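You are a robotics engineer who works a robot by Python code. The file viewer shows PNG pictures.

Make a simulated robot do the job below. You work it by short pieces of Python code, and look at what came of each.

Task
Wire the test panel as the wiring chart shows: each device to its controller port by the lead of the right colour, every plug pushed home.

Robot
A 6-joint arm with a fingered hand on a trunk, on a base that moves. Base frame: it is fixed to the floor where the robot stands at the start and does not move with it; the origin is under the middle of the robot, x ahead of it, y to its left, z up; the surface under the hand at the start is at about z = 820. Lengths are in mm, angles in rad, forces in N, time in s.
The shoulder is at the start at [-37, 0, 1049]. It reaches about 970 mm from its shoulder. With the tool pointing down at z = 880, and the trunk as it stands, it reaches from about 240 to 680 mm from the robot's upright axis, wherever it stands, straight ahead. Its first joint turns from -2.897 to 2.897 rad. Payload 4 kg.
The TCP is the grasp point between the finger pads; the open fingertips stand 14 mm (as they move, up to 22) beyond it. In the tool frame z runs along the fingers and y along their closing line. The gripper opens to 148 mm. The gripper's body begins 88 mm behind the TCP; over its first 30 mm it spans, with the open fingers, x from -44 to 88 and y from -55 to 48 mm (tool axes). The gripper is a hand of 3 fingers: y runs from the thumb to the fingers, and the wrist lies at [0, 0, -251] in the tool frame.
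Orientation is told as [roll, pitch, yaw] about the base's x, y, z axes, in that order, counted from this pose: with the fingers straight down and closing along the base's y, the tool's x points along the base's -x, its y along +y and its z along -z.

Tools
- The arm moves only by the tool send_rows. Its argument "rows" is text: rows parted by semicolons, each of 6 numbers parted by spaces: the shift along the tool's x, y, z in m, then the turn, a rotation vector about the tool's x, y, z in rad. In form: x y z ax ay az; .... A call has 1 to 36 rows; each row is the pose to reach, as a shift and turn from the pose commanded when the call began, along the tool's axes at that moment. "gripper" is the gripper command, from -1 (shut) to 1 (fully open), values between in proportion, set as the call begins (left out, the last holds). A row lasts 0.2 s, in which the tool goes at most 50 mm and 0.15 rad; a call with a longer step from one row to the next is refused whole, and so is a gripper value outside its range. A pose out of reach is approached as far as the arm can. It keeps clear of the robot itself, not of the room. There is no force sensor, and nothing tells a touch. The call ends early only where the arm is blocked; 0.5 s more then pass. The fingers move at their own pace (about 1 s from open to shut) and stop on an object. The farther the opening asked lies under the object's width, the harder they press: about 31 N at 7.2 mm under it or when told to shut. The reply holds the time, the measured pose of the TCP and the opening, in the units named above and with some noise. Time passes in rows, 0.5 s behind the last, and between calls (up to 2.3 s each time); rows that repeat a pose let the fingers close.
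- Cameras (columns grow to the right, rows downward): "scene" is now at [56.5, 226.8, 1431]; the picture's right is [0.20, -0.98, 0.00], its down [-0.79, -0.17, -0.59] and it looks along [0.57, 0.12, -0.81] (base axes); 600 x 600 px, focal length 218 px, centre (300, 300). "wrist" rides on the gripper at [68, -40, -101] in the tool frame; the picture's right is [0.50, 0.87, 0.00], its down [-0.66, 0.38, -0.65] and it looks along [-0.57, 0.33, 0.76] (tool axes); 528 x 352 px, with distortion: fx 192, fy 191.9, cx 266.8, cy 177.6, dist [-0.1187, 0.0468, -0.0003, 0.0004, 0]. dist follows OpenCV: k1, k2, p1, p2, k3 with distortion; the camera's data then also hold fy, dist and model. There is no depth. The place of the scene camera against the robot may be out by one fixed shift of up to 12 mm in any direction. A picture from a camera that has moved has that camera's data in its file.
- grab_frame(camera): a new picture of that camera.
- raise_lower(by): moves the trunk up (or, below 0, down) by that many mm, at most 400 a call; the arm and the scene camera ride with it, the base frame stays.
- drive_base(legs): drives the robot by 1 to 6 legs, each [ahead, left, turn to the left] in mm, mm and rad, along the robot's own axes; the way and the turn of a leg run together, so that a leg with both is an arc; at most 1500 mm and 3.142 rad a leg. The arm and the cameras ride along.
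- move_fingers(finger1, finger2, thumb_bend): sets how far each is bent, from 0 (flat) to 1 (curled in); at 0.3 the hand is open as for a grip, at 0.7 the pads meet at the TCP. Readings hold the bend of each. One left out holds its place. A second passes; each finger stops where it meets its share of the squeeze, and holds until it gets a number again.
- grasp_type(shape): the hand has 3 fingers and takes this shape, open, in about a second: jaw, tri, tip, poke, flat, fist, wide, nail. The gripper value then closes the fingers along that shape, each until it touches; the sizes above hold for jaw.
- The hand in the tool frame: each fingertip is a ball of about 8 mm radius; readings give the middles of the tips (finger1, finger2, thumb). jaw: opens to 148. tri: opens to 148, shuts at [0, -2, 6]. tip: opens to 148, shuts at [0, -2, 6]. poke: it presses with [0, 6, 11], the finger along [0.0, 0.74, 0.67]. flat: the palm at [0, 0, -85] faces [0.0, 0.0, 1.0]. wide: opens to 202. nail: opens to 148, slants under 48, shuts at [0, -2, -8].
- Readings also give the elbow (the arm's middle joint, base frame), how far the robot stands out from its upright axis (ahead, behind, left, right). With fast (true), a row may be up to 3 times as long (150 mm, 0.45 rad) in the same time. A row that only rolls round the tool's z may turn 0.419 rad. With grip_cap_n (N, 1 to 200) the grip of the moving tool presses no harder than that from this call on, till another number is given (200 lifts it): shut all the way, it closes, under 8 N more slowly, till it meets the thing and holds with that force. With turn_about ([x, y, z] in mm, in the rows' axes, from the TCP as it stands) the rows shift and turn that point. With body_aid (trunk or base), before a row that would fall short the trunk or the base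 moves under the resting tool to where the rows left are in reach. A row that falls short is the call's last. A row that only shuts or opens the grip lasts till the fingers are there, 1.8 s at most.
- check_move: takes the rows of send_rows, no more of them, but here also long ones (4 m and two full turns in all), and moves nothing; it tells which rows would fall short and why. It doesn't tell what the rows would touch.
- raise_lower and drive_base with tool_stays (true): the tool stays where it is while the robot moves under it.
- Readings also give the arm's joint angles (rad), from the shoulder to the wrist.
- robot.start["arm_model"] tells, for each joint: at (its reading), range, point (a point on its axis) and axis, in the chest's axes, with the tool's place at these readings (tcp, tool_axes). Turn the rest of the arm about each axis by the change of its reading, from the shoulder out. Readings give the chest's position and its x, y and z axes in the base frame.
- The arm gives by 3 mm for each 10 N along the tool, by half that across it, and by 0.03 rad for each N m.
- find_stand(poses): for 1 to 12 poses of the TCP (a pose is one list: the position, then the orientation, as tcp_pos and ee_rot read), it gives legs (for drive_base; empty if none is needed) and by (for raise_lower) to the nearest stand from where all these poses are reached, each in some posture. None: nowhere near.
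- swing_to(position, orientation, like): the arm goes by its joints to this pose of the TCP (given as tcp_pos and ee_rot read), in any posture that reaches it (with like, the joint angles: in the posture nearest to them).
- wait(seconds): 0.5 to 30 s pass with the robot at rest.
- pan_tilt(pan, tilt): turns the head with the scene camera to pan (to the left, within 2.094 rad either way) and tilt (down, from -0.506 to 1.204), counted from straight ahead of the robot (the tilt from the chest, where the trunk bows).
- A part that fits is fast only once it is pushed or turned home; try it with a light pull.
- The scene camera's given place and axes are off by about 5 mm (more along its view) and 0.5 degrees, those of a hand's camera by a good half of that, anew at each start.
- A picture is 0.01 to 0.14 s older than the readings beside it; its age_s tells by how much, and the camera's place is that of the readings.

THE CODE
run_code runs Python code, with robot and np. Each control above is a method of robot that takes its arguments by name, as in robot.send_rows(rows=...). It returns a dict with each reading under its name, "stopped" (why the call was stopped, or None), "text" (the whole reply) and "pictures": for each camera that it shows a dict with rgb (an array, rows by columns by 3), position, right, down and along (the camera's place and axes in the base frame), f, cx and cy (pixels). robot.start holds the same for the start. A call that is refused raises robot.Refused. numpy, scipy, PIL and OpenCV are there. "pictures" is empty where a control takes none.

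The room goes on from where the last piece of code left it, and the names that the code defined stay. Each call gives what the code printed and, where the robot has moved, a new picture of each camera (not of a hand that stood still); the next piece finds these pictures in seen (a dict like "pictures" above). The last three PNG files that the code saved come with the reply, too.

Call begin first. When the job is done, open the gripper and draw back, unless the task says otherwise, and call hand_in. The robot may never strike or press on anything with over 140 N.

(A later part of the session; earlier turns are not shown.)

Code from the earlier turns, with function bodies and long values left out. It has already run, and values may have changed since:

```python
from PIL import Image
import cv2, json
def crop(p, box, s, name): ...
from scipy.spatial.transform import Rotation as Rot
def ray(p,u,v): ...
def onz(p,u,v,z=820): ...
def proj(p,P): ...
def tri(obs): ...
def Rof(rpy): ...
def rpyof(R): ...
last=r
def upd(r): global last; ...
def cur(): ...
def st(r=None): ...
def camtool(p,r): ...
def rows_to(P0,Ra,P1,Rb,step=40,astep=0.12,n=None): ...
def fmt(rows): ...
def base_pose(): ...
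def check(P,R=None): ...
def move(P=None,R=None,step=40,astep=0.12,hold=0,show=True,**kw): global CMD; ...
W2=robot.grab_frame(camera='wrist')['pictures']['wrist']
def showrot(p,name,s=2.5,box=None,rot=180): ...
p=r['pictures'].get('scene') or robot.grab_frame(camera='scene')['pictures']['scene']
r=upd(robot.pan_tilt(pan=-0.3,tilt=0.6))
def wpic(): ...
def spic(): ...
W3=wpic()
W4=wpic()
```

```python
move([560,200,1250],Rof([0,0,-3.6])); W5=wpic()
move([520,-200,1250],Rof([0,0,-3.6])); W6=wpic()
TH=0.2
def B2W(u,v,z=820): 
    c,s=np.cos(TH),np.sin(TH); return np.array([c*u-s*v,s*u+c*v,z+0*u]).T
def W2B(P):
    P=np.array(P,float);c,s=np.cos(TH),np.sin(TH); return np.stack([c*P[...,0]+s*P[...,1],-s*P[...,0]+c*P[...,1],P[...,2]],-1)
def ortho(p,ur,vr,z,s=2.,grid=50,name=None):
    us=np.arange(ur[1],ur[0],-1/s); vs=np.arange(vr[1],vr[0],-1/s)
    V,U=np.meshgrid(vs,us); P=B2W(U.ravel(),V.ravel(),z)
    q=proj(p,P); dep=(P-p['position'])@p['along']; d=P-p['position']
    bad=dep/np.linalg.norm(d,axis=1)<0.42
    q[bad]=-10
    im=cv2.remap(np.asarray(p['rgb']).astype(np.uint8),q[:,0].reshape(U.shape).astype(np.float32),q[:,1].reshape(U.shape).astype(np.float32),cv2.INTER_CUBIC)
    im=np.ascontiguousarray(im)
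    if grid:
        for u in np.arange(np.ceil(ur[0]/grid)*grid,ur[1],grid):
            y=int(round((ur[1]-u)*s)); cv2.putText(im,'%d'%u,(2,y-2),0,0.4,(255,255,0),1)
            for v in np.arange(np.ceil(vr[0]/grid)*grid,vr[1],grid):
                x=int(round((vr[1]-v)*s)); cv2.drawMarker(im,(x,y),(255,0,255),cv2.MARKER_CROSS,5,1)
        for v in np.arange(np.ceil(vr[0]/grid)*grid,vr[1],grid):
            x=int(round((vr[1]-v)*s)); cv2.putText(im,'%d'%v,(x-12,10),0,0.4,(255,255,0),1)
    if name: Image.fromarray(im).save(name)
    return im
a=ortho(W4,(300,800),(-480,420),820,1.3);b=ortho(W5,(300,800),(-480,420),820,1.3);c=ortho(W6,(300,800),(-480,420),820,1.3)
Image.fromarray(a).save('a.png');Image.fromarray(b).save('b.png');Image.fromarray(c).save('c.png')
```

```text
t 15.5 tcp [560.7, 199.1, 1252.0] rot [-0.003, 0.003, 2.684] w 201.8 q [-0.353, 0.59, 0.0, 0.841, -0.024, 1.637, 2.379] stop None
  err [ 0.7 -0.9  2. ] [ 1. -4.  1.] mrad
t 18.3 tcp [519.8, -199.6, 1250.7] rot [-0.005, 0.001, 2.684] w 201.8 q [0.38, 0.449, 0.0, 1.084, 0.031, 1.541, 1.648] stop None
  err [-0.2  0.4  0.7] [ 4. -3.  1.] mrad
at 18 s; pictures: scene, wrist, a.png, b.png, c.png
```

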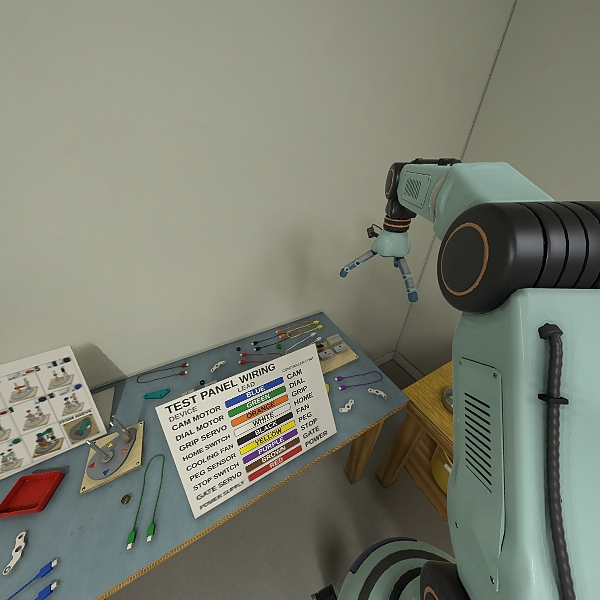

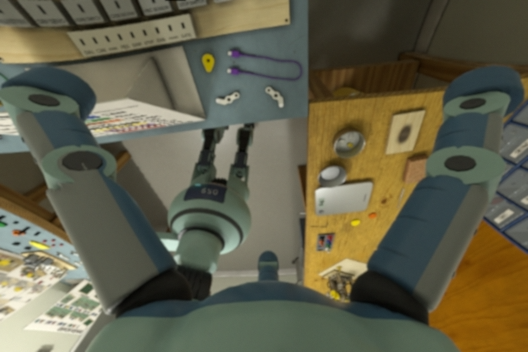

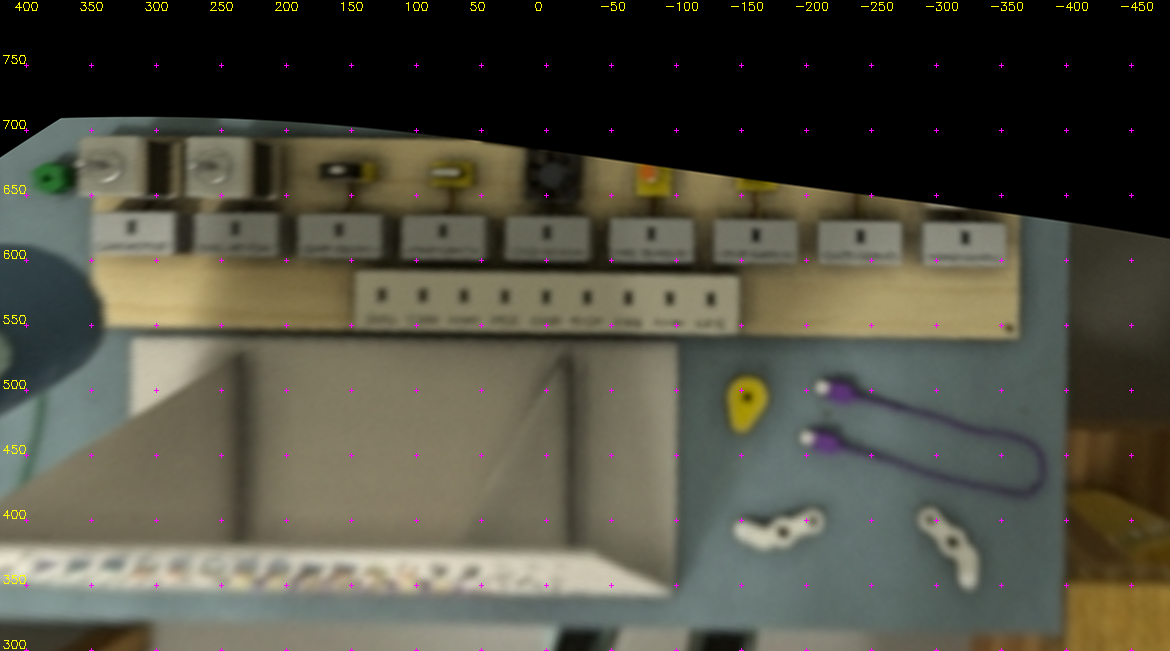

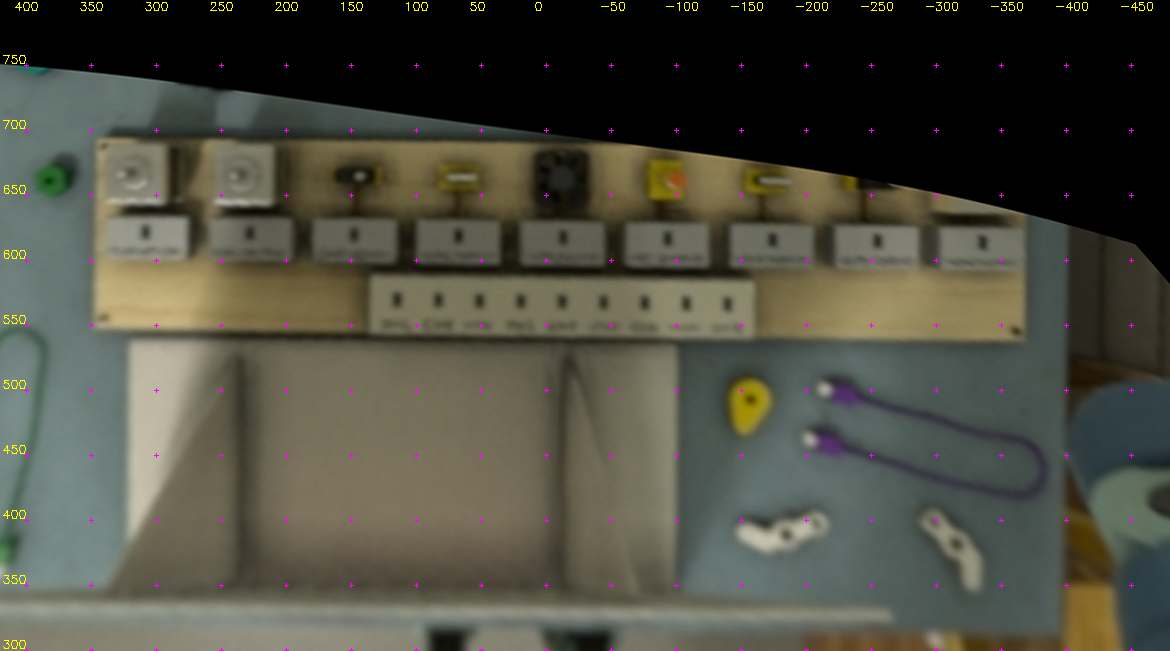

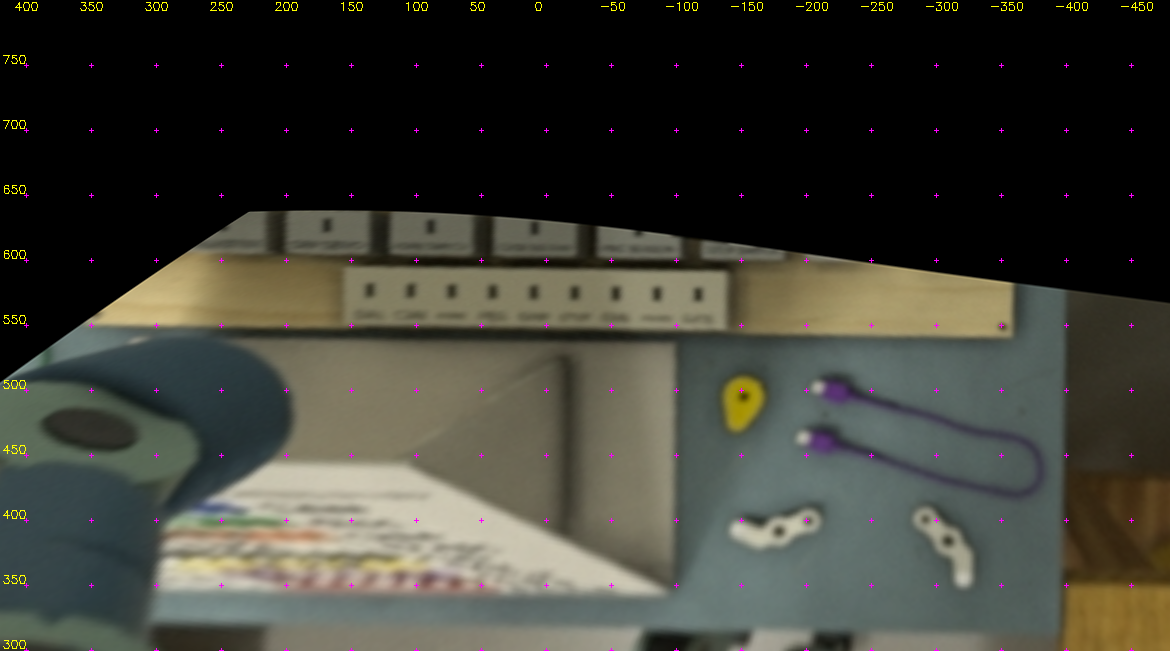

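```python
print(check([300,200,1400],Rof([0,0,-1.6])))
move([420,0,1330],Rof([0,0,-1.6]),astep=0.15)
move([290,200,1400],Rof([0,0,-1.6]))
upd(robot.pan_tilt(pan=-0.1,tilt=0.3))
def grip(g,**kw):
    r=upd(robot.send_rows(rows='0 0 0 0 0 0',gripper=g,**kw)); return r
ims=[]
for sh in ['jaw','tri','tip','nail']:
    upd(robot.grasp_type(shape=sh))
    for g in [0,-0.5,-0.75,-1]:
        r=grip(g); print(sh,g,r['width'],r['bend'],r['fingertips'])
        if g==-0.75: ims.append((r['pictures']['scene'],r['pictures']['wrist']))
Image.fromarray(np.hstack([cv2.resize(a['rgb'][200:400,225:375],None,fx=2.5,fy=2.5,interpolation=cv2.INTER_CUBIC) for a,b in ims])).save('a.png')
Image.fromarray(np.vstack([np.hstack([ims[0][1]['rgb'],ims[1][1]['rgb']]),np.hstack([ims[2][1]['rgb'],ims[3][1]['rgb']])])).save('b.png')
```

```text
every row is in reach
fingertips at the last pose, as now bent (base frame): [[359.0, 293.0, 1414.0], [353.0, 103.0, 1413.0], [192.0, 203.0, 1415.0]]
t 21.5 tcp [420.9, 1.0, 1331.0] rot [0.004, 0.003, -1.595] w 201.8 q [0.0, 0.049, 0.0, 1.422, 0.002, 1.593, 0.026] stop None
  err [0.9 1.  1. ] [ 3. -4.  5.] mrad
t 23.4 tcp [290.6, 199.4, 1402.1] rot [0.007, 0.002, -1.601] w 201.8 q [-0.656, -0.087, 0.0, 1.388, -0.049, 1.778, 0.674] stop None
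  err [ 0.6 -0.6  2.1] [ 2. -7. -1.] mrad
jaw 0 72.9 [0.51, 0.5, 0.5] [[37.5, 22.3, 6.0], [-38.1, 23.1, 6.8], [0.2, -45.5, 6.1]]
jaw -0.5 32.7 [0.66, 0.66, 0.61] [[15.5, 8.3, 3.0], [-14.7, 8.8, 3.2], [-0.1, -21.1, 4.0]]
jaw -0.75 15.9 [0.66, 0.66, 0.66] [[14.2, 7.8, 5.4], [-14.0, 8.1, 6.1], [0.1, -16.4, 7.0]]
Traceback (most recent call last):
  File "code10", line 13, in <module>
    if g==-0.75: ims.append((r['pictures']['scene'],r['pictures']['wrist']))
                             ~~~~~~~~~~~~~^^^^^^^^^
KeyError: 'scene'
at 30 s; pictures: scene, wrist
```

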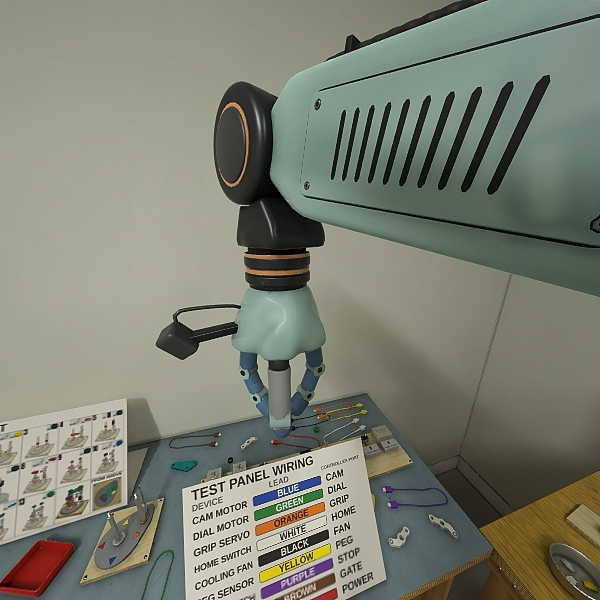

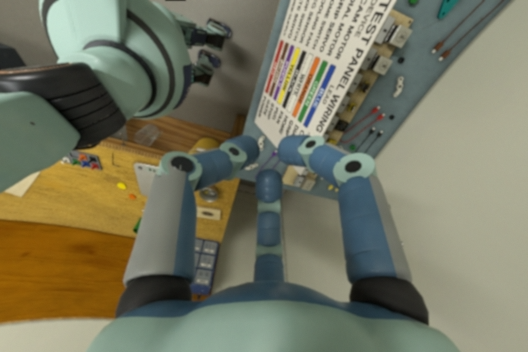

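```python
move([290,200,1450],Rof([0,0,-0.1]),astep=0.3)
upd(robot.pan_tilt(pan=-0.1,tilt=0.15))
def grip(g,n=3,**kw):
    r=upd(robot.send_rows(rows='; '.join(['0 0 0 0 0 0']*n),gripper=g,**kw)); return r
ims=[]
for sh in ['jaw','tri','tip','nail']:
    upd(robot.grasp_type(shape=sh))
    for g in [0,-0.4,-0.6,-0.75,-1]:
        r=grip(g,6); print(sh,g,r['width'],r['bend'],r['fingertips'])
        if g==-0.75: ims.append((spic(),wpic()))
Image.fromarray(np.hstack([cv2.resize(a['rgb'][190:390,225:375],None,fx=2.5,fy=2.5,interpolation=cv2.INTER_CUBIC) for a,b in ims])).save('a.png')
Image.fromarray(np.vstack([np.hstack([ims[0][1]['rgb'],ims[1][1]['rgb']]),np.hstack([ims[2][1]['rgb'],ims[3][1]['rgb']])])).save('b.png')
```

```text
Traceback (most recent call last):
  File "code11", line 2, in <module>
    move([290,200,1450],Rof([0,0,-0.1]),astep=0.3)
    ~~~~^^^^^^^^^^^^^^^^^^^^^^^^^^^^^^^^^^^^^^^^^^
  File "code5", line 32, in move
    r=upd(robot.send_rows(rows=fmt(rows),**kw))
          ~~~~~~~~~~~~~~~^^^^^^^^^^^^^^^^^^^^^
Refused: row 1 steps farther than a row can; nothing moved
at 30 s; pictures: scene, wrist
```

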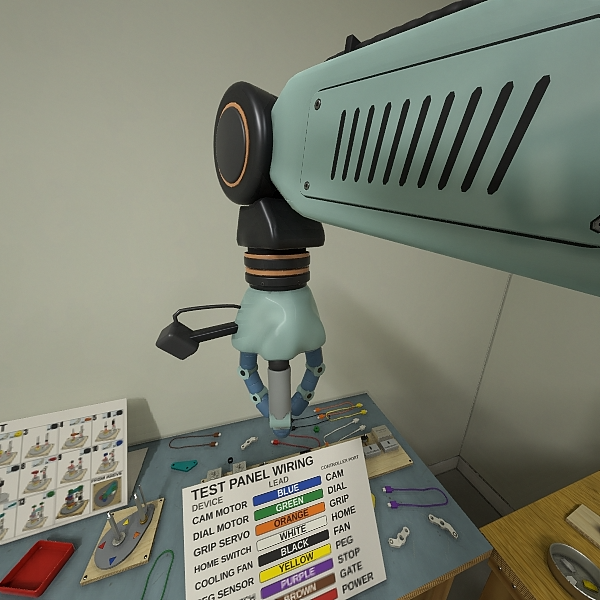

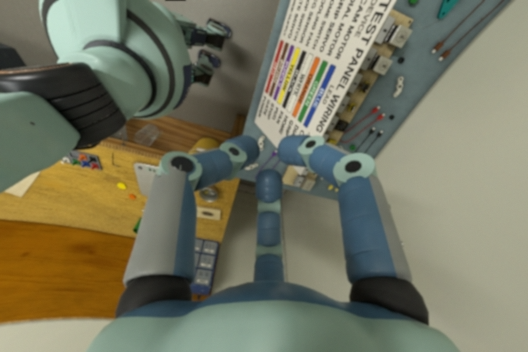

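```python
move([290,200,1450],Rof([0,0,-0.1]),astep=0.14)
upd(robot.pan_tilt(pan=-0.1,tilt=0.15))
def grip(g,n=3,**kw):
    r=upd(robot.send_rows(rows='; '.join(['0 0 0 0 0 0']*n),gripper=g,**kw)); return r
ims=[]
for sh in ['jaw','tri','tip','nail']:
    upd(robot.grasp_type(shape=sh))
    for g in [0,-0.4,-0.6,-0.75,-1]:
        r=grip(g,6); print(sh,g,r['width'],r['bend'],r['fingertips'])
        if g==-0.75: ims.append((spic(),wpic()))
Image.fromarray(np.hstack([cv2.resize(a['rgb'][190:390,225:375],None,fx=2.5,fy=2.5,interpolation=cv2.INTER_CUBIC) for a,b in ims])).save('a.png')
Image.fromarray(np.vstack([np.hstack([ims[0][1]['rgb'],ims[1][1]['rgb']]),np.hstack([ims[2][1]['rgb'],ims[3][1]['rgb']])])).save('b.png')
```

```text
t 33.0 tcp [289.7, 200.0, 1450.8] rot [0.007, 0.0, -0.098] w 17.8 q [-0.658, -0.026, 0.0, 1.162, -0.044, 1.944, -0.834] stop None
  err [-0.3  0.   0.8] [ 7. -1.  2.] mrad
jaw 0 73.9 [0.5, 0.5, 0.5] [[38.3, 22.3, 6.3], [-39.1, 22.8, 6.5], [0.4, -45.1, 5.4]]
jaw -0.4 44.1 [0.58, 0.58, 0.58] [[26.5, 15.0, 6.0], [-26.0, 14.5, 6.5], [0.2, -30.6, 6.0]]
jaw -0.6 29.3 [0.62, 0.62, 0.62] [[19.9, 10.6, 5.8], [-20.2, 11.5, 6.3], [0.0, -21.4, 6.2]]
jaw -0.75 18.9 [0.65, 0.65, 0.65] [[14.6, 8.6, 6.4], [-13.4, 8.3, 6.4], [-0.1, -17.1, 5.6]]
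jaw -1 0.2 [0.71, 0.71, 0.7] [[5.2, 4.4, 5.1], [-4.6, 3.3, 6.0], [-0.5, -4.9, 4.7]]
tri 0 73.0 [0.5, 0.5, 0.5] [[38.9, 22.4, 5.6], [-37.6, 22.1, 6.3], [0.0, -44.8, 6.1]]
tri -0.4 43.6 [0.58, 0.58, 0.59] [[25.9, 14.9, 5.6], [-26.2, 15.3, 6.4], [0.7, -30.2, 5.6]]
tri -0.6 29.8 [0.62, 0.62, 0.62] [[20.2, 12.1, 5.9], [-20.0, 11.4, 6.5], [0.4, -23.5, 6.2]]
tri -0.75 19.7 [0.65, 0.65, 0.64] [[14.9, 9.4, 5.9], [-15.2, 9.4, 5.5], [0.3, -16.8, 5.3]]
tri -1 0.0 [0.71, 0.71, 0.7] [[5.0, 3.0, 6.5], [-5.1, 3.1, 5.3], [0.6, -5.6, 4.7]]
tip 0 73.8 [0.5, 0.5, 0.5] [[39.4, 22.6, 6.1], [-39.5, 22.7, 5.7], [-0.1, -44.8, 5.7]]
tip -0.4 45.3 [0.58, 0.58, 0.58] [[25.2, 14.8, 5.9], [-26.3, 14.9, 5.3], [-0.2, -30.1, 5.5]]
tip -0.6 28.5 [0.62, 0.62, 0.62] [[20.2, 11.4, 5.8], [-20.4, 11.0, 5.7], [0.2, -22.5, 5.7]]
tip -0.75 18.4 [0.65, 0.65, 0.65] [[15.3, 9.3, 5.5], [-15.5, 8.9, 5.9], [0.0, -16.6, 5.7]]
tip -1 0.0 [0.71, 0.71, 0.7] [[5.0, 3.1, 6.1], [-5.0, 4.4, 4.5], [0.1, -3.7, 4.6]]
nail 0 72.0 [0.5, 0.5, 0.5] [[38.4, 22.1, 6.5], [-38.4, 23.5, 5.8], [-0.4, -43.8, 5.8]]
nail -0.4 47.0 [0.62, 0.62, 0.51] [[25.8, 14.7, -8.2], [-25.9, 16.0, -7.7], [-0.1, -30.1, -8.4]]
nail -0.6 29.1 [0.67, 0.68, 0.55] [[20.2, 11.1, -8.2], [-18.7, 11.1, -7.9], [-0.4, -23.1, -8.6]]
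nail -0.75 17.8 [0.71, 0.71, 0.58] [[15.3, 8.6, -8.6], [-14.5, 8.5, -9.2], [0.4, -17.4, -8.5]]
nail -1 0.0 [0.75, 0.75, 0.85] [[5.6, 2.7, -8.8], [-4.2, 2.6, -8.7], [-0.7, -6.1, -8.8]]
at 80 s; pictures: scene, wrist, a.png, b.png
```

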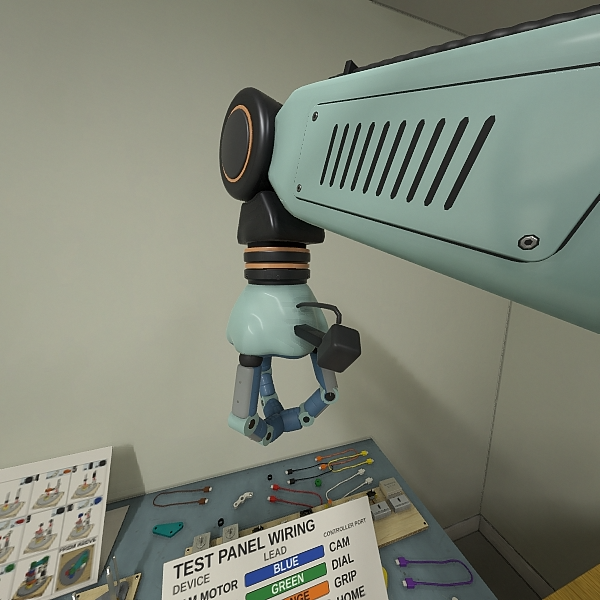

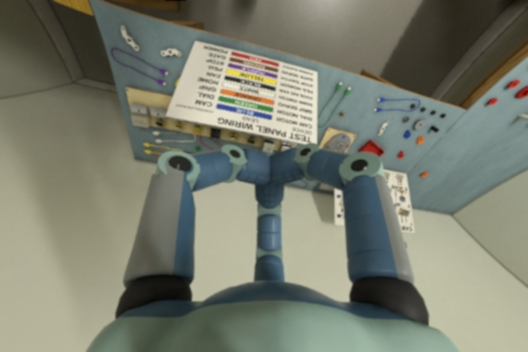

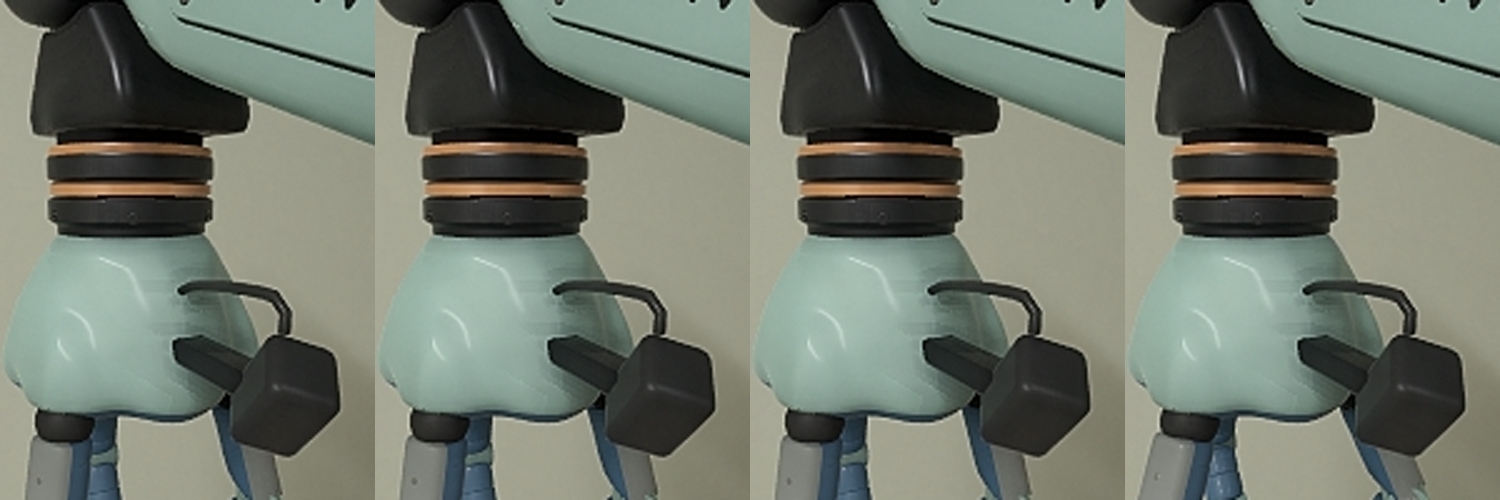

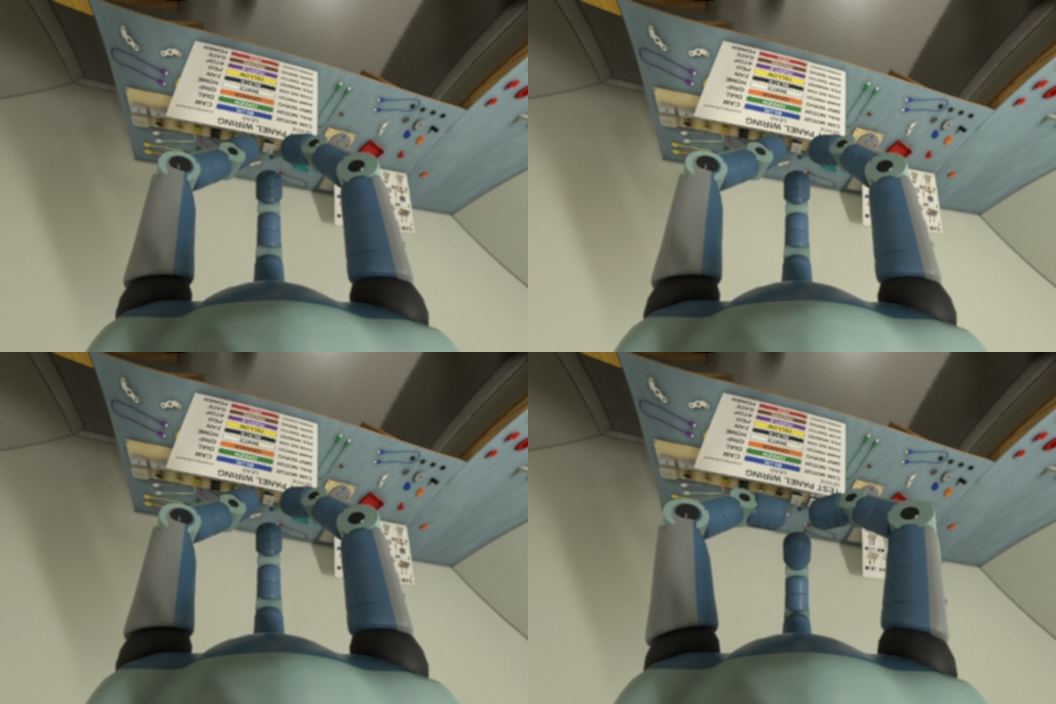

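```python
upd(robot.grasp_type(shape='jaw'))
print(check([290,200,1520],Rof([0,0,0.937])))
move([290,200,1520],Rof([0,0,0.937]),astep=0.14)
upd(robot.pan_tilt(pan=-0.11,tilt=0.0))
ims=[];FT={}
for b in [0,0.15,0.3,0.45,0.55,0.65,0.72,0.8,0.9,1.0]:
    r=upd(robot.move_fingers(finger1=0.5,finger2=b,thumb_bend=0.5)); r=upd(robot.wait(seconds=0.5))
    print(b,r['bend'],r['fingertips']); FT[b]=r['fingertips'][1]
    ims.append(spic())
tiles=[cv2.resize(a['rgb'][200:380,190:400],None,fx=1.6,fy=1.6,interpolation=cv2.INTER_CUBIC) for a in ims]
Image.fromarray(np.vstack([np.hstack(tiles[:5]),np.hstack(tiles[5:])])).save('a.png')
HP=ims; HPr=last
```

```text
would fall short: row 3, 4, 5, 6, 7, 8 (row 3: joint 5 at its end (1 is at the shoulder); short by 6.0 mm and 0.07 rad; no clear posture reaches the last pose from here; it does with the tool turned by [0.209, -0.157, 0.0] rad about the base axes; with body_aid the robot looks for a place from which the rows are in reach)
fingertips at the last pose, as now bent (base frame): [[219.0, 168.0, 1514.0], [299.0, 278.0, 1515.0], [354.0, 153.0, 1515.0]]
t 81.7 tcp [289.8, 200.4, 1471.6] rot [0.005, -0.008, 0.225] w 148.0 q [-0.661, 0.003, 0.0, 1.059, -0.049, 2.011, -1.157] stop None
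  err [ -0.2   0.4 -48.4] [   9.   -4. -712.] mrad
0 [0.5, 0.03, 0.42] [[39.0, 23.1, 6.1], [-96.9, 56.2, -12.8], [-0.6, -43.9, 5.8]]
0.15 [0.5, 0.15, 0.49] [[39.0, 23.1, 6.1], [-85.4, 50.2, -3.4], [-0.6, -43.9, 5.8]]
0.3 [0.5, 0.3, 0.49] [[39.0, 23.1, 6.1], [-71.3, 40.9, 6.2], [-0.6, -43.9, 5.8]]
0.45 [0.5, 0.45, 0.5] [[39.0, 23.1, 6.1], [-47.0, 27.0, 6.7], [-0.9, -44.6, 5.8]]
0.55 [0.5, 0.55, 0.5] [[39.0, 23.1, 6.1], [-31.6, 17.6, 6.4], [-0.9, -44.6, 5.8]]
0.65 [0.5, 0.65, 0.5] [[39.0, 23.1, 6.1], [-14.9, 8.7, 6.5], [-0.9, -44.6, 5.8]]
0.72 [0.5, 0.72, 0.5] [[39.0, 23.1, 6.1], [-4.0, 2.1, 3.9], [-0.9, -44.6, 5.8]]
0.8 [0.5, 0.8, 0.5] [[39.0, 23.1, 6.1], [6.8, -4.4, -8.9], [-0.9, -44.6, 5.8]]
0.9 [0.5, 0.9, 0.4] [[39.0, 23.1, 6.1], [15.3, -9.2, -26.7], [-0.2, -36.2, -0.1]]
1.0 [0.5, 1.0, 0.41] [[39.0, 23.1, 6.1], [18.4, -9.8, -44.6], [-0.6, -33.5, -1.9]]
at 98 s; pictures: scene, wrist, a.png
```

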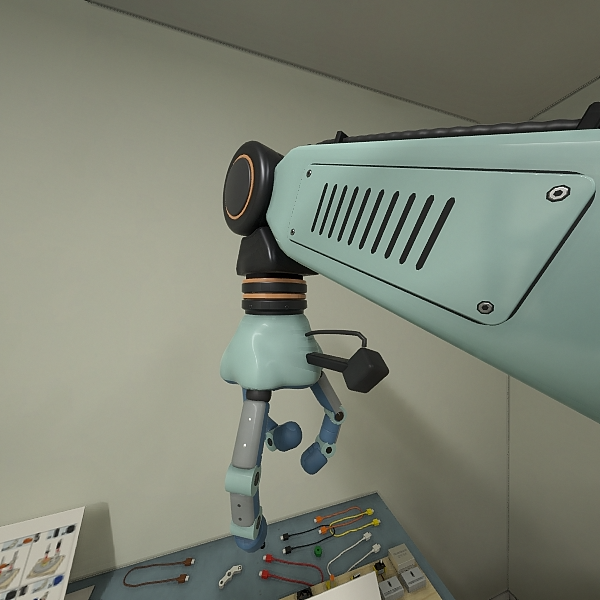

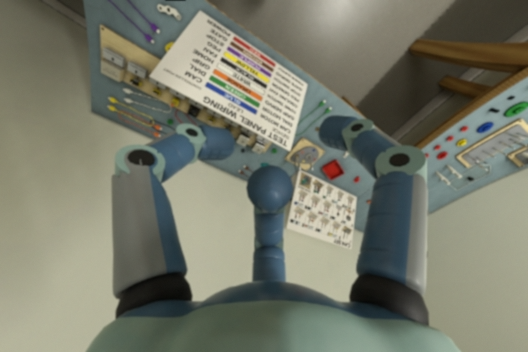

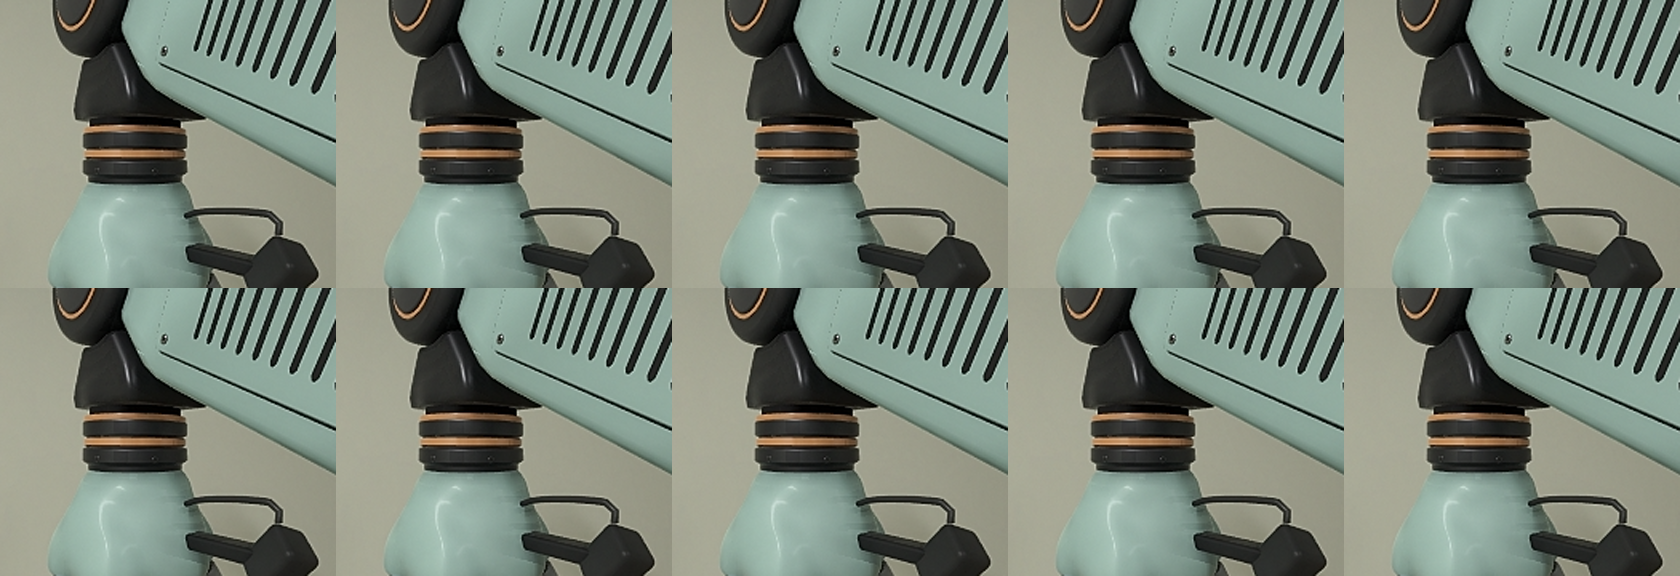

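```python
CMD=None
def move(P=None,R=None,step=40,astep=0.13,hold=0,show=True,**kw):
    global CMD
    P0,Ra=base_pose(); R=Ra if R is None else R; P=P0 if P is None else np.array(P,float)
    rows=rows_to(P0,Ra,P,R,step,astep)
    if len(rows)+hold>36:
        k=30; Pm=P0+Ra@rows[k-1][:3]*1000; Rm=Ra@Rot.from_rotvec(rows[k-1][3:]).as_matrix()
        move(Pm,Rm,step,astep,0,False,**kw); return move(P,R,step,astep,hold,show,**kw)
    rows+= [rows[-1]]*hold
    r=upd(robot.send_rows(rows=fmt(rows),**kw))
    Pm,Rm=cur(); e=Pm-P; er=Rot.from_matrix(Rm@R.T).as_rotvec()
    extra=[l for l in r['text'].split('\n') if l.split(':')[0] not in STD]
    if r['stopped'] or np.linalg.norm(e)>15 or np.linalg.norm(er)>0.08:
        CMD=None; st(); print('  err',e,er*1000); print(extra); raise RuntimeError('move short/stopped')
    CMD=(P,R)
    if extra: print(extra)
    if show: st(); print('  err',e,np.round(er*1000),'mrad')
    return r
STD=set(l.split(':')[0] for l in robot.start['text'].split('\n'))
upd(robot.grasp_type(shape='jaw'))
move([290,200,1450],Rof([0,0,0.937]))
upd(robot.pan_tilt(pan=-0.11,tilt=0.0))
ims=[]
for b in [0,0.3,0.55,0.65,0.72,0.8,0.9,1.0]:
    r=upd(robot.move_fingers(finger1=0.63,finger2=b,thumb_bend=0.63)); r=upd(robot.wait(seconds=0.5))
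    print(b,r['bend'],r['fingertips'])
    ims.append(spic())
tiles=[cv2.resize(a['rgb'][280:420,190:390],None,fx=2,fy=2,interpolation=cv2.INTER_CUBIC) for a in ims]
Image.fromarray(np.vstack([np.hstack(tiles[:4]),np.hstack(tiles[4:])])).save('a.png')
HP=ims; HPr=last
```

```text
["joints allow a turn about the tool's z of: [4.887, -1.047]"]
t 100.4 tcp [290.1, 198.5, 1450.7] rot [0.001, -0.003, 0.933] w 147.7 q [-0.656, -0.028, 0.0, 1.166, -0.045, 1.943, -1.869] stop None
  err [ 0.1 -1.5  0.7] [ 3. -1. -4.] mrad
0 [0.63, 0.0, 0.63] [[19.6, 10.1, 5.5], [-98.4, 56.2, -14.8], [-0.4, -21.5, 5.5]]
0.3 [0.63, 0.3, 0.63] [[16.8, 10.0, 6.1], [-70.5, 40.9, 6.5], [-0.4, -21.5, 5.5]]
0.55 [0.63, 0.55, 0.63] [[16.8, 10.0, 6.1], [-30.6, 17.3, 5.8], [-0.4, -21.5, 5.5]]
0.65 [0.63, 0.65, 0.63] [[16.8, 10.0, 6.1], [-15.1, 7.9, 5.7], [-0.4, -21.5, 5.5]]
0.72 [0.63, 0.72, 0.63] [[16.8, 10.0, 6.1], [-4.3, 2.0, 2.9], [-0.4, -21.5, 5.5]]
0.8 [0.63, 0.8, 0.63] [[16.8, 10.0, 6.1], [6.7, -4.5, -8.2], [-0.4, -21.5, 5.5]]
0.9 [0.63, 0.9, 0.65] [[16.8, 10.0, 6.1], [14.8, -9.6, -26.6], [-0.7, -15.2, 1.9]]
1.0 [0.63, 1.0, 0.64] [[16.8, 10.0, 6.1], [18.1, -11.0, -45.9], [-0.2, -14.0, 0.2]]
at 114 s; pictures: scene, wrist, a.png
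```

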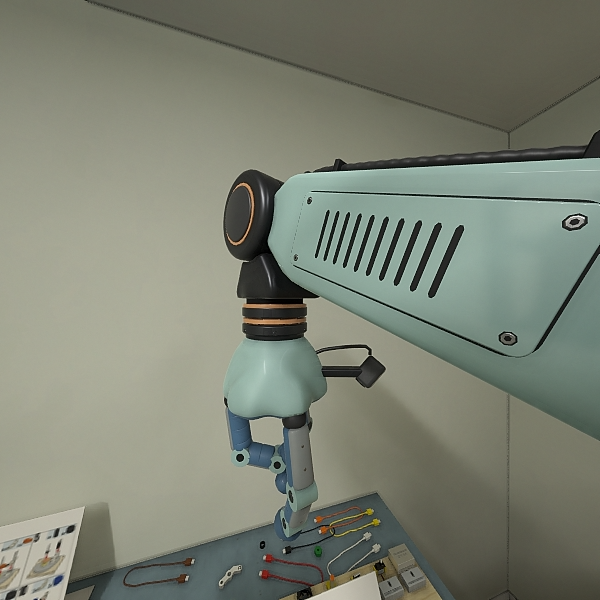

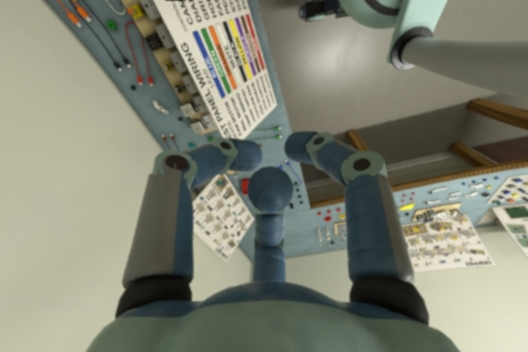

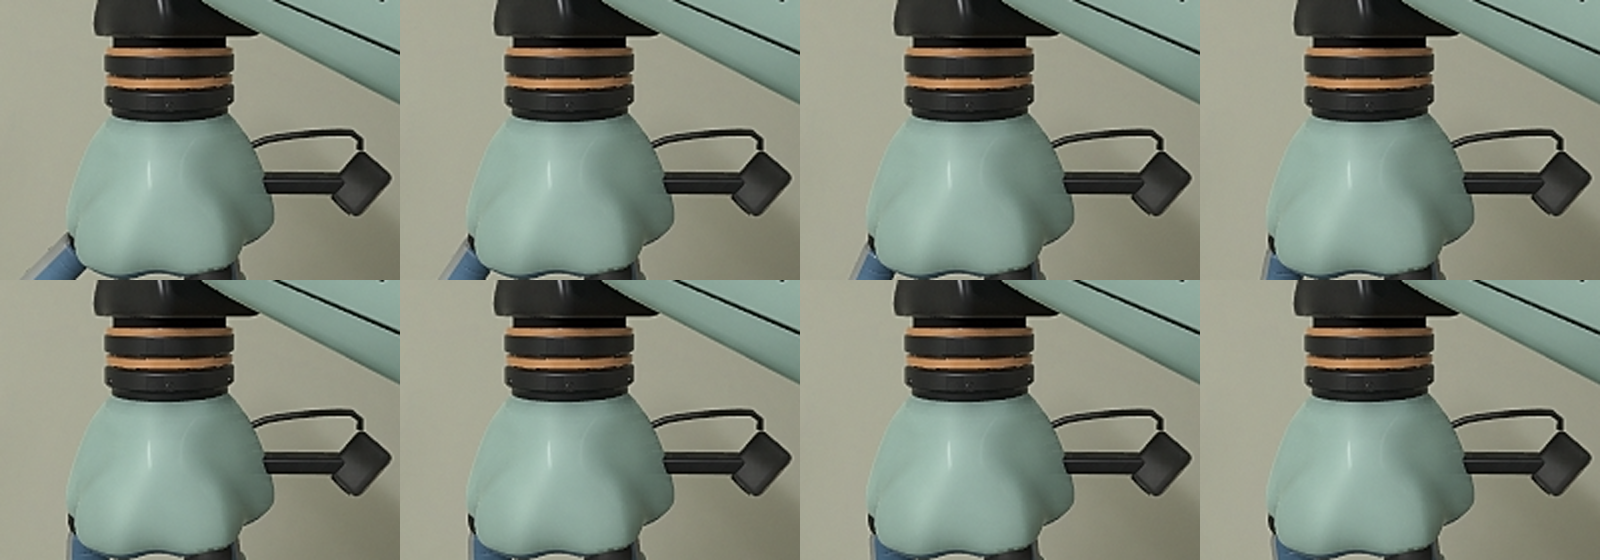

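```python
p=HP[0]; print(p['position'],p['along'])
P,R=np.array(HPr['tcp_pos']),Rof(HPr['ee_rot'])
ec=np.array([0.866,-0.5,0])
def handview(p,P,R,s=2.2,rr=(-125,115),zr=(-150,30)):
    a=np.arange(rr[0],rr[1],1/s);z=np.arange(zr[0],zr[1],1/s);A,Z=np.meshgrid(a,z)
    X=P+(A.ravel()[:,None]*ec+Z.ravel()[:,None]*np.array([0,0,1.]))@R.T
    q=proj(p,X); im=np.ascontiguousarray(cv2.remap(p['rgb'],q[:,0].reshape(A.shape).astype(np.float32),q[:,1].reshape(A.shape).astype(np.float32),cv2.INTER_CUBIC))
    for aa in range(-120,115,20):
        for zz in range(-140,30,20):
            cv2.drawMarker(im,(int((aa-rr[0])*s),int((zz-zr[0])*s)),(255,0,0) if (aa==0 or zz==0) else (255,255,0),cv2.MARKER_CROSS,4,1)
    return im
t=[handview(HP[i],P,R) for i in [0,2,3,4,5,7]]
Image.fromarray(np.vstack([np.hstack(t[:3]),np.hstack(t[3:])])).save('a.png')
```

```text
[  73.2  198.5 1644.7] [ 1.  -0.1 -0. ]
at 114 s; pictures: a.png
```

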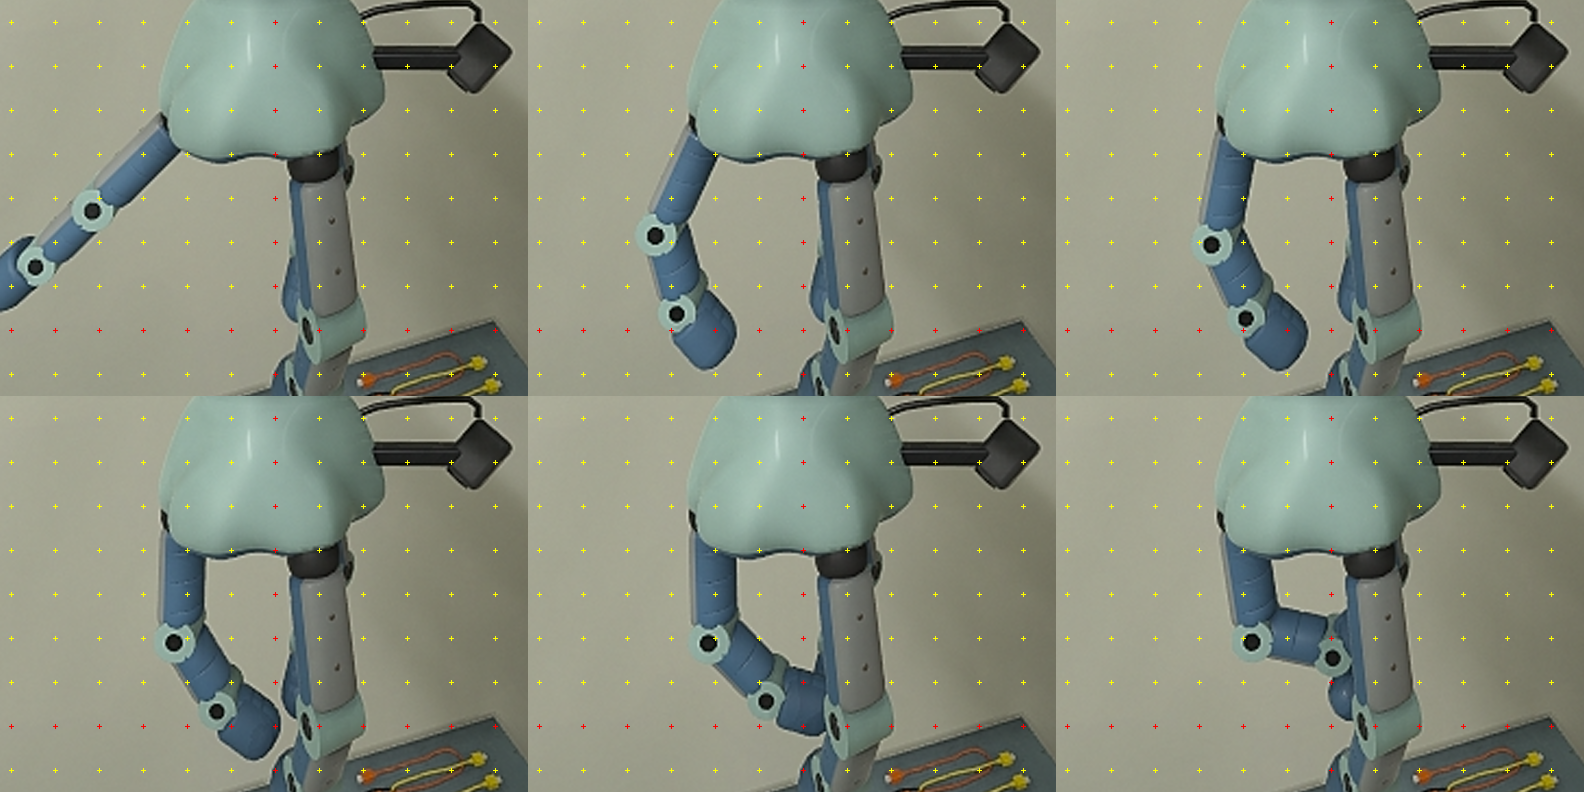

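```python
upd(robot.grasp_type(shape='wide'))
def RC(az,tilt):
    """tool pose: camera's azimuth az (base), tool leaned by tilt so that its z swings toward az (negative: away)"""
    R=Rof([0,0,az-np.pi/6]); ax=np.array([np.sin(az),-np.cos(az),0])
    return Rot.from_rotvec(ax*tilt).as_matrix()@R
move([380,-100,1330],RC(1.4,0))
print(check([200,-400,1150],RC(1.57,0.0)))
move([300,-350,1250],RC(1.57,0.0))
move([130,-450,1130],RC(1.57,0.0)); W7=wpic()
def planeview(p,O,ea,eb,ar,br,s=1.5,grid=50):
    a=np.arange(ar[0],ar[1],1/s);b=np.arange(br[1],br[0],-1/s);A,Bb=np.meshgrid(a,b)
    X=np.array(O,float)+A.ravel()[:,None]*np.array(ea)+Bb.ravel()[:,None]*np.array(eb)
    q=proj(p,X); d=X-p['position']; q[(d@p['along'])/np.linalg.norm(d,axis=1)<0.42]=-10
    im=np.ascontiguousarray(cv2.remap(p['rgb'],q[:,0].reshape(A.shape).astype(np.float32),q[:,1].reshape(A.shape).astype(np.float32),cv2.INTER_CUBIC))
    if grid:
      for aa in np.arange(np.ceil(ar[0]/grid)*grid,ar[1],grid):
        cv2.putText(im,'%d'%aa,(int((aa-ar[0])*s)-10,10),0,0.35,(255,255,0),1)
        for bb in np.arange(np.ceil(br[0]/grid)*grid,br[1],grid):
            cv2.drawMarker(im,(int(round((aa-ar[0])*s)),int(round((br[1]-bb)*s))),(255,0,255),cv2.MARKER_CROSS,5,1)
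      for bb in np.arange(np.ceil(br[0]/grid)*grid,br[1],grid): cv2.putText(im,'%d'%bb,(2,int((br[1]-bb)*s)),0,0.35,(255,255,0),1)
    return im
Image.fromarray(planeview(W7,[0,0,0],[1,0,0],[0,0,1],(-300,450),(300,1200),1.0)).save('a.png')
```

```text
["joints allow a turn about the tool's z of: [5.585, -0.175]"]
t 117.2 tcp [380.1, -101.4, 1328.6] rot [-0.002, -0.001, 0.877] w 201.5 q [0.278, -0.024, 0.0, 1.518, 0.021, 1.578, -2.726] stop None
  err [ 0.1 -1.4 -1.4] [-1. -2.  1.] mrad
would fall short: row 3, 4, 5, 6, 7, 8 (row 3: joint 6 at its end (1 is at the shoulder); short by 45.0 mm and 0.017 rad; another posture of the arm reaches the last pose; with body_aid the robot looks for a place from which the rows are in reach)
fingertips at the last pose, as now bent (base frame): [[105.0, -455.0, 1162.0], [200.0, -291.0, 1162.0], [295.0, -455.0, 1162.0]]
t 118.3 tcp [352.8, -186.4, 1303.0] rot [0.001, 0.0, 0.931] w 201.5 q [0.513, -0.009, 0.0, 1.585, 0.035, 1.501, -3.014] stop None
  err [ 52.8 163.6  53. ] [   0.6    0.8 -115.4]
['out of reach, approached as far as the arm can: row 3 (row 3: joint 6 at its end (1 is at the shoulder); short by 24.0 mm and 0.017 rad)', "joints allow a turn about the tool's z of: [5.934, 0.0]"]
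Traceback (most recent call last):
  File "code16", line 9, in <module>
    move([300,-350,1250],RC(1.57,0.0))
    ~~~~^^^^^^^^^^^^^^^^^^^^^^^^^^^^^^
  File "code14", line 15, in move
    CMD=None; st(); print('  err',e,er*1000); print(extra); raise RuntimeError('move short/stopped')
                                                            ^^^^^^^^^^^^^^^^^^^^^^^^^^^^^^^^^^^^^^^^
RuntimeError: move short/stopped
at 118 s; pictures: scene, wrist
```

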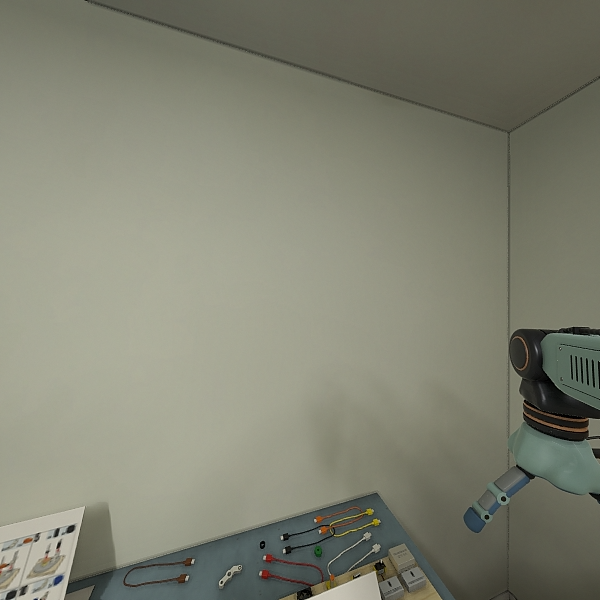

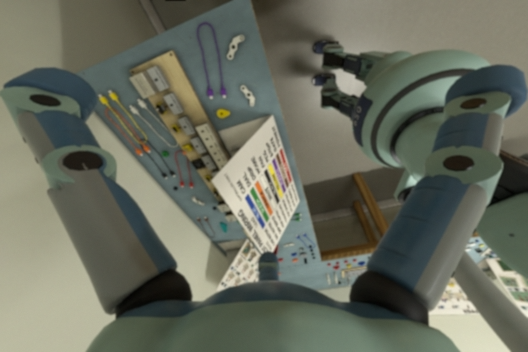

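```python
AM=robot.start['arm_model']; Q0=np.array(AM['at']); JR=np.array(AM['range']); JP=np.array(AM['point'],float); JA=np.array(AM['axis'],float)
ACT=[0,1,3,4,5,6]
for i in ACT: JA[i]/=np.linalg.norm(JA[i])
T_R=np.array(AM['tool_axes']).T; T_P=np.array(AM['tcp'],float)
U_,_,V_=np.linalg.svd(T_R);T_R=U_@V_
def rod(a,t):
    K=np.array([[0,-a[2],a[1]],[a[2],0,-a[0]],[-a[1],a[0],0]]);return np.eye(3)+np.sin(t)*K+(1-np.cos(t))*K@K
def chest(r=None):
    r=r or last; return np.array(r['chest position'],float),np.array(r['chest axes']).T
def fk(q,ch=None,full=False):
    c,C=ch or chest(); R=C.copy();t=c.copy();pts=[];axs=[];fr=[]
    for i in range(7):
        pts.append(R@JP[i]+t);axs.append(R@JA[i])
        if i in ACT:
            Ri=rod(JA[i],q[i]-Q0[i]); t=t+R@(JP[i]-Ri@JP[i]); R=R@Ri
        fr.append((R,t))
    P=R@T_P+t;Rt=R@T_R
    return (P,Rt,np.array(pts),np.array(axs),fr) if full else (P,Rt)
def ik(P,R,q0,ch=None,it=40):
    q=np.array(q0,float)
    for k in range(it):
        p,Rt,pts,axs,_=fk(q,ch,True)
        e=np.r_[(P-p)/300,Rot.from_matrix(R@Rt.T).as_rotvec()]
        if np.linalg.norm(e)<1e-4: break
        J=np.array([np.r_[np.cross(axs[i],p-pts[i])/300,axs[i]] for i in ACT]).T
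        dq=np.linalg.solve(J.T@J+1e-4*np.eye(6),J.T@e); m=np.abs(dq).max()
        if m>0.3: dq*=0.3/m
        q[ACT]+=dq
    return q,np.linalg.norm(e)*300
def qnow(): return np.array(last['joint angles'],float)
for r_ in [robot.start,HPr,last]:
    P_,R_=fk(r_['joint angles'],chest(r_)); print(P_-r_['tcp_pos'],Rot.from_matrix(R_@Rof(r_['ee_rot']).T).as_rotvec()*1000)
move([300,-350,1250],RC(0.9,0.0))
move([150,-450,1130],RC(0.75,0.0)); W7=wpic()
def planeview(p,O,ea,eb,ar,br,s=1.5,grid=50):
    a=np.arange(ar[0],ar[1],1/s);b=np.arange(br[1],br[0],-1/s);A,Bb=np.meshgrid(a,b)
    X=np.array(O,float)+A.ravel()[:,None]*np.array(ea)+Bb.ravel()[:,None]*np.array(eb)
    q=proj(p,X); d=X-p['position']; q[(d@p['along'])/np.linalg.norm(d,axis=1)<0.42]=-10
    im=np.ascontiguousarray(cv2.remap(p['rgb'],q[:,0].reshape(A.shape).astype(np.float32),q[:,1].reshape(A.shape).astype(np.float32),cv2.INTER_CUBIC))
    if grid:
      for aa in np.arange(np.ceil(ar[0]/grid)*grid,ar[1],grid):
        cv2.putText(im,'%d'%aa,(int((aa-ar[0])*s)-10,10),0,0.35,(255,255,0),1)
        for bb in np.arange(np.ceil(br[0]/grid)*grid,br[1],grid):
            cv2.drawMarker(im,(int(round((aa-ar[0])*s)),int(round((br[1]-bb)*s))),(255,0,255),cv2.MARKER_CROSS,5,1)
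      for bb in np.arange(np.ceil(br[0]/grid)*grid,br[1],grid): cv2.putText(im,'%d'%bb,(2,int((br[1]-bb)*s)),0,0.35,(255,255,0),1)
    return im
Image.fromarray(planeview(W7,[0,0,0],[1,0,0],[0,0,1],(-300,450),(300,1200),1.0)).save('a.png')
```

```text
[-1.3  1.8  0.8] [ 1.3 -0.4  0.1]
[ 1.1  1.6 -0.1] [2.3 2.5 0.4]
[ 1.5  0.6 -1. ] [-2.2 -2.  -2.1]
["joints allow a turn about the tool's z of: [5.76, -0.175]"]
t 119.8 tcp [299.7, -349.5, 1249.9] rot [-0.002, -0.002, 0.375] w 201.5 q [0.892, 0.169, 0.0, 1.531, 0.059, 1.393, -2.847] stop None
  err [-0.3  0.5 -0.1] [-1. -3. -1.] mrad
t 121.3 tcp [185.9, -426.1, 1157.9] rot [-0.006, 0.014, 0.246] w 201.5 q [1.173, 0.243, 0.0, 1.731, 0.058, 1.136, -3.014] stop None
  err [35.9 23.9 27.9] [-9.1 12.2 19.6]
['out of reach, approached as far as the arm can: row 5 (row 5: joint 6 at its end (1 is at the shoulder); short by 14.0 mm and 0.017 rad)', "joints allow a turn about the tool's z of: [5.934, 0.0]"]
Traceback (most recent call last):
  File "code17", line 35, in <module>
    move([150,-450,1130],RC(0.75,0.0)); W7=wpic()
    ~~~~^^^^^^^^^^^^^^^^^^^^^^^^^^^^^^
  File "code14", line 15, in move
    CMD=None; st(); print('  err',e,er*1000); print(extra); raise RuntimeError('move short/stopped')
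                                                            ^^^^^^^^^^^^^^^^^^^^^^^^^^^^^^^^^^^^^^^^
RuntimeError: move short/stopped
at 121 s; pictures: scene, wrist
```

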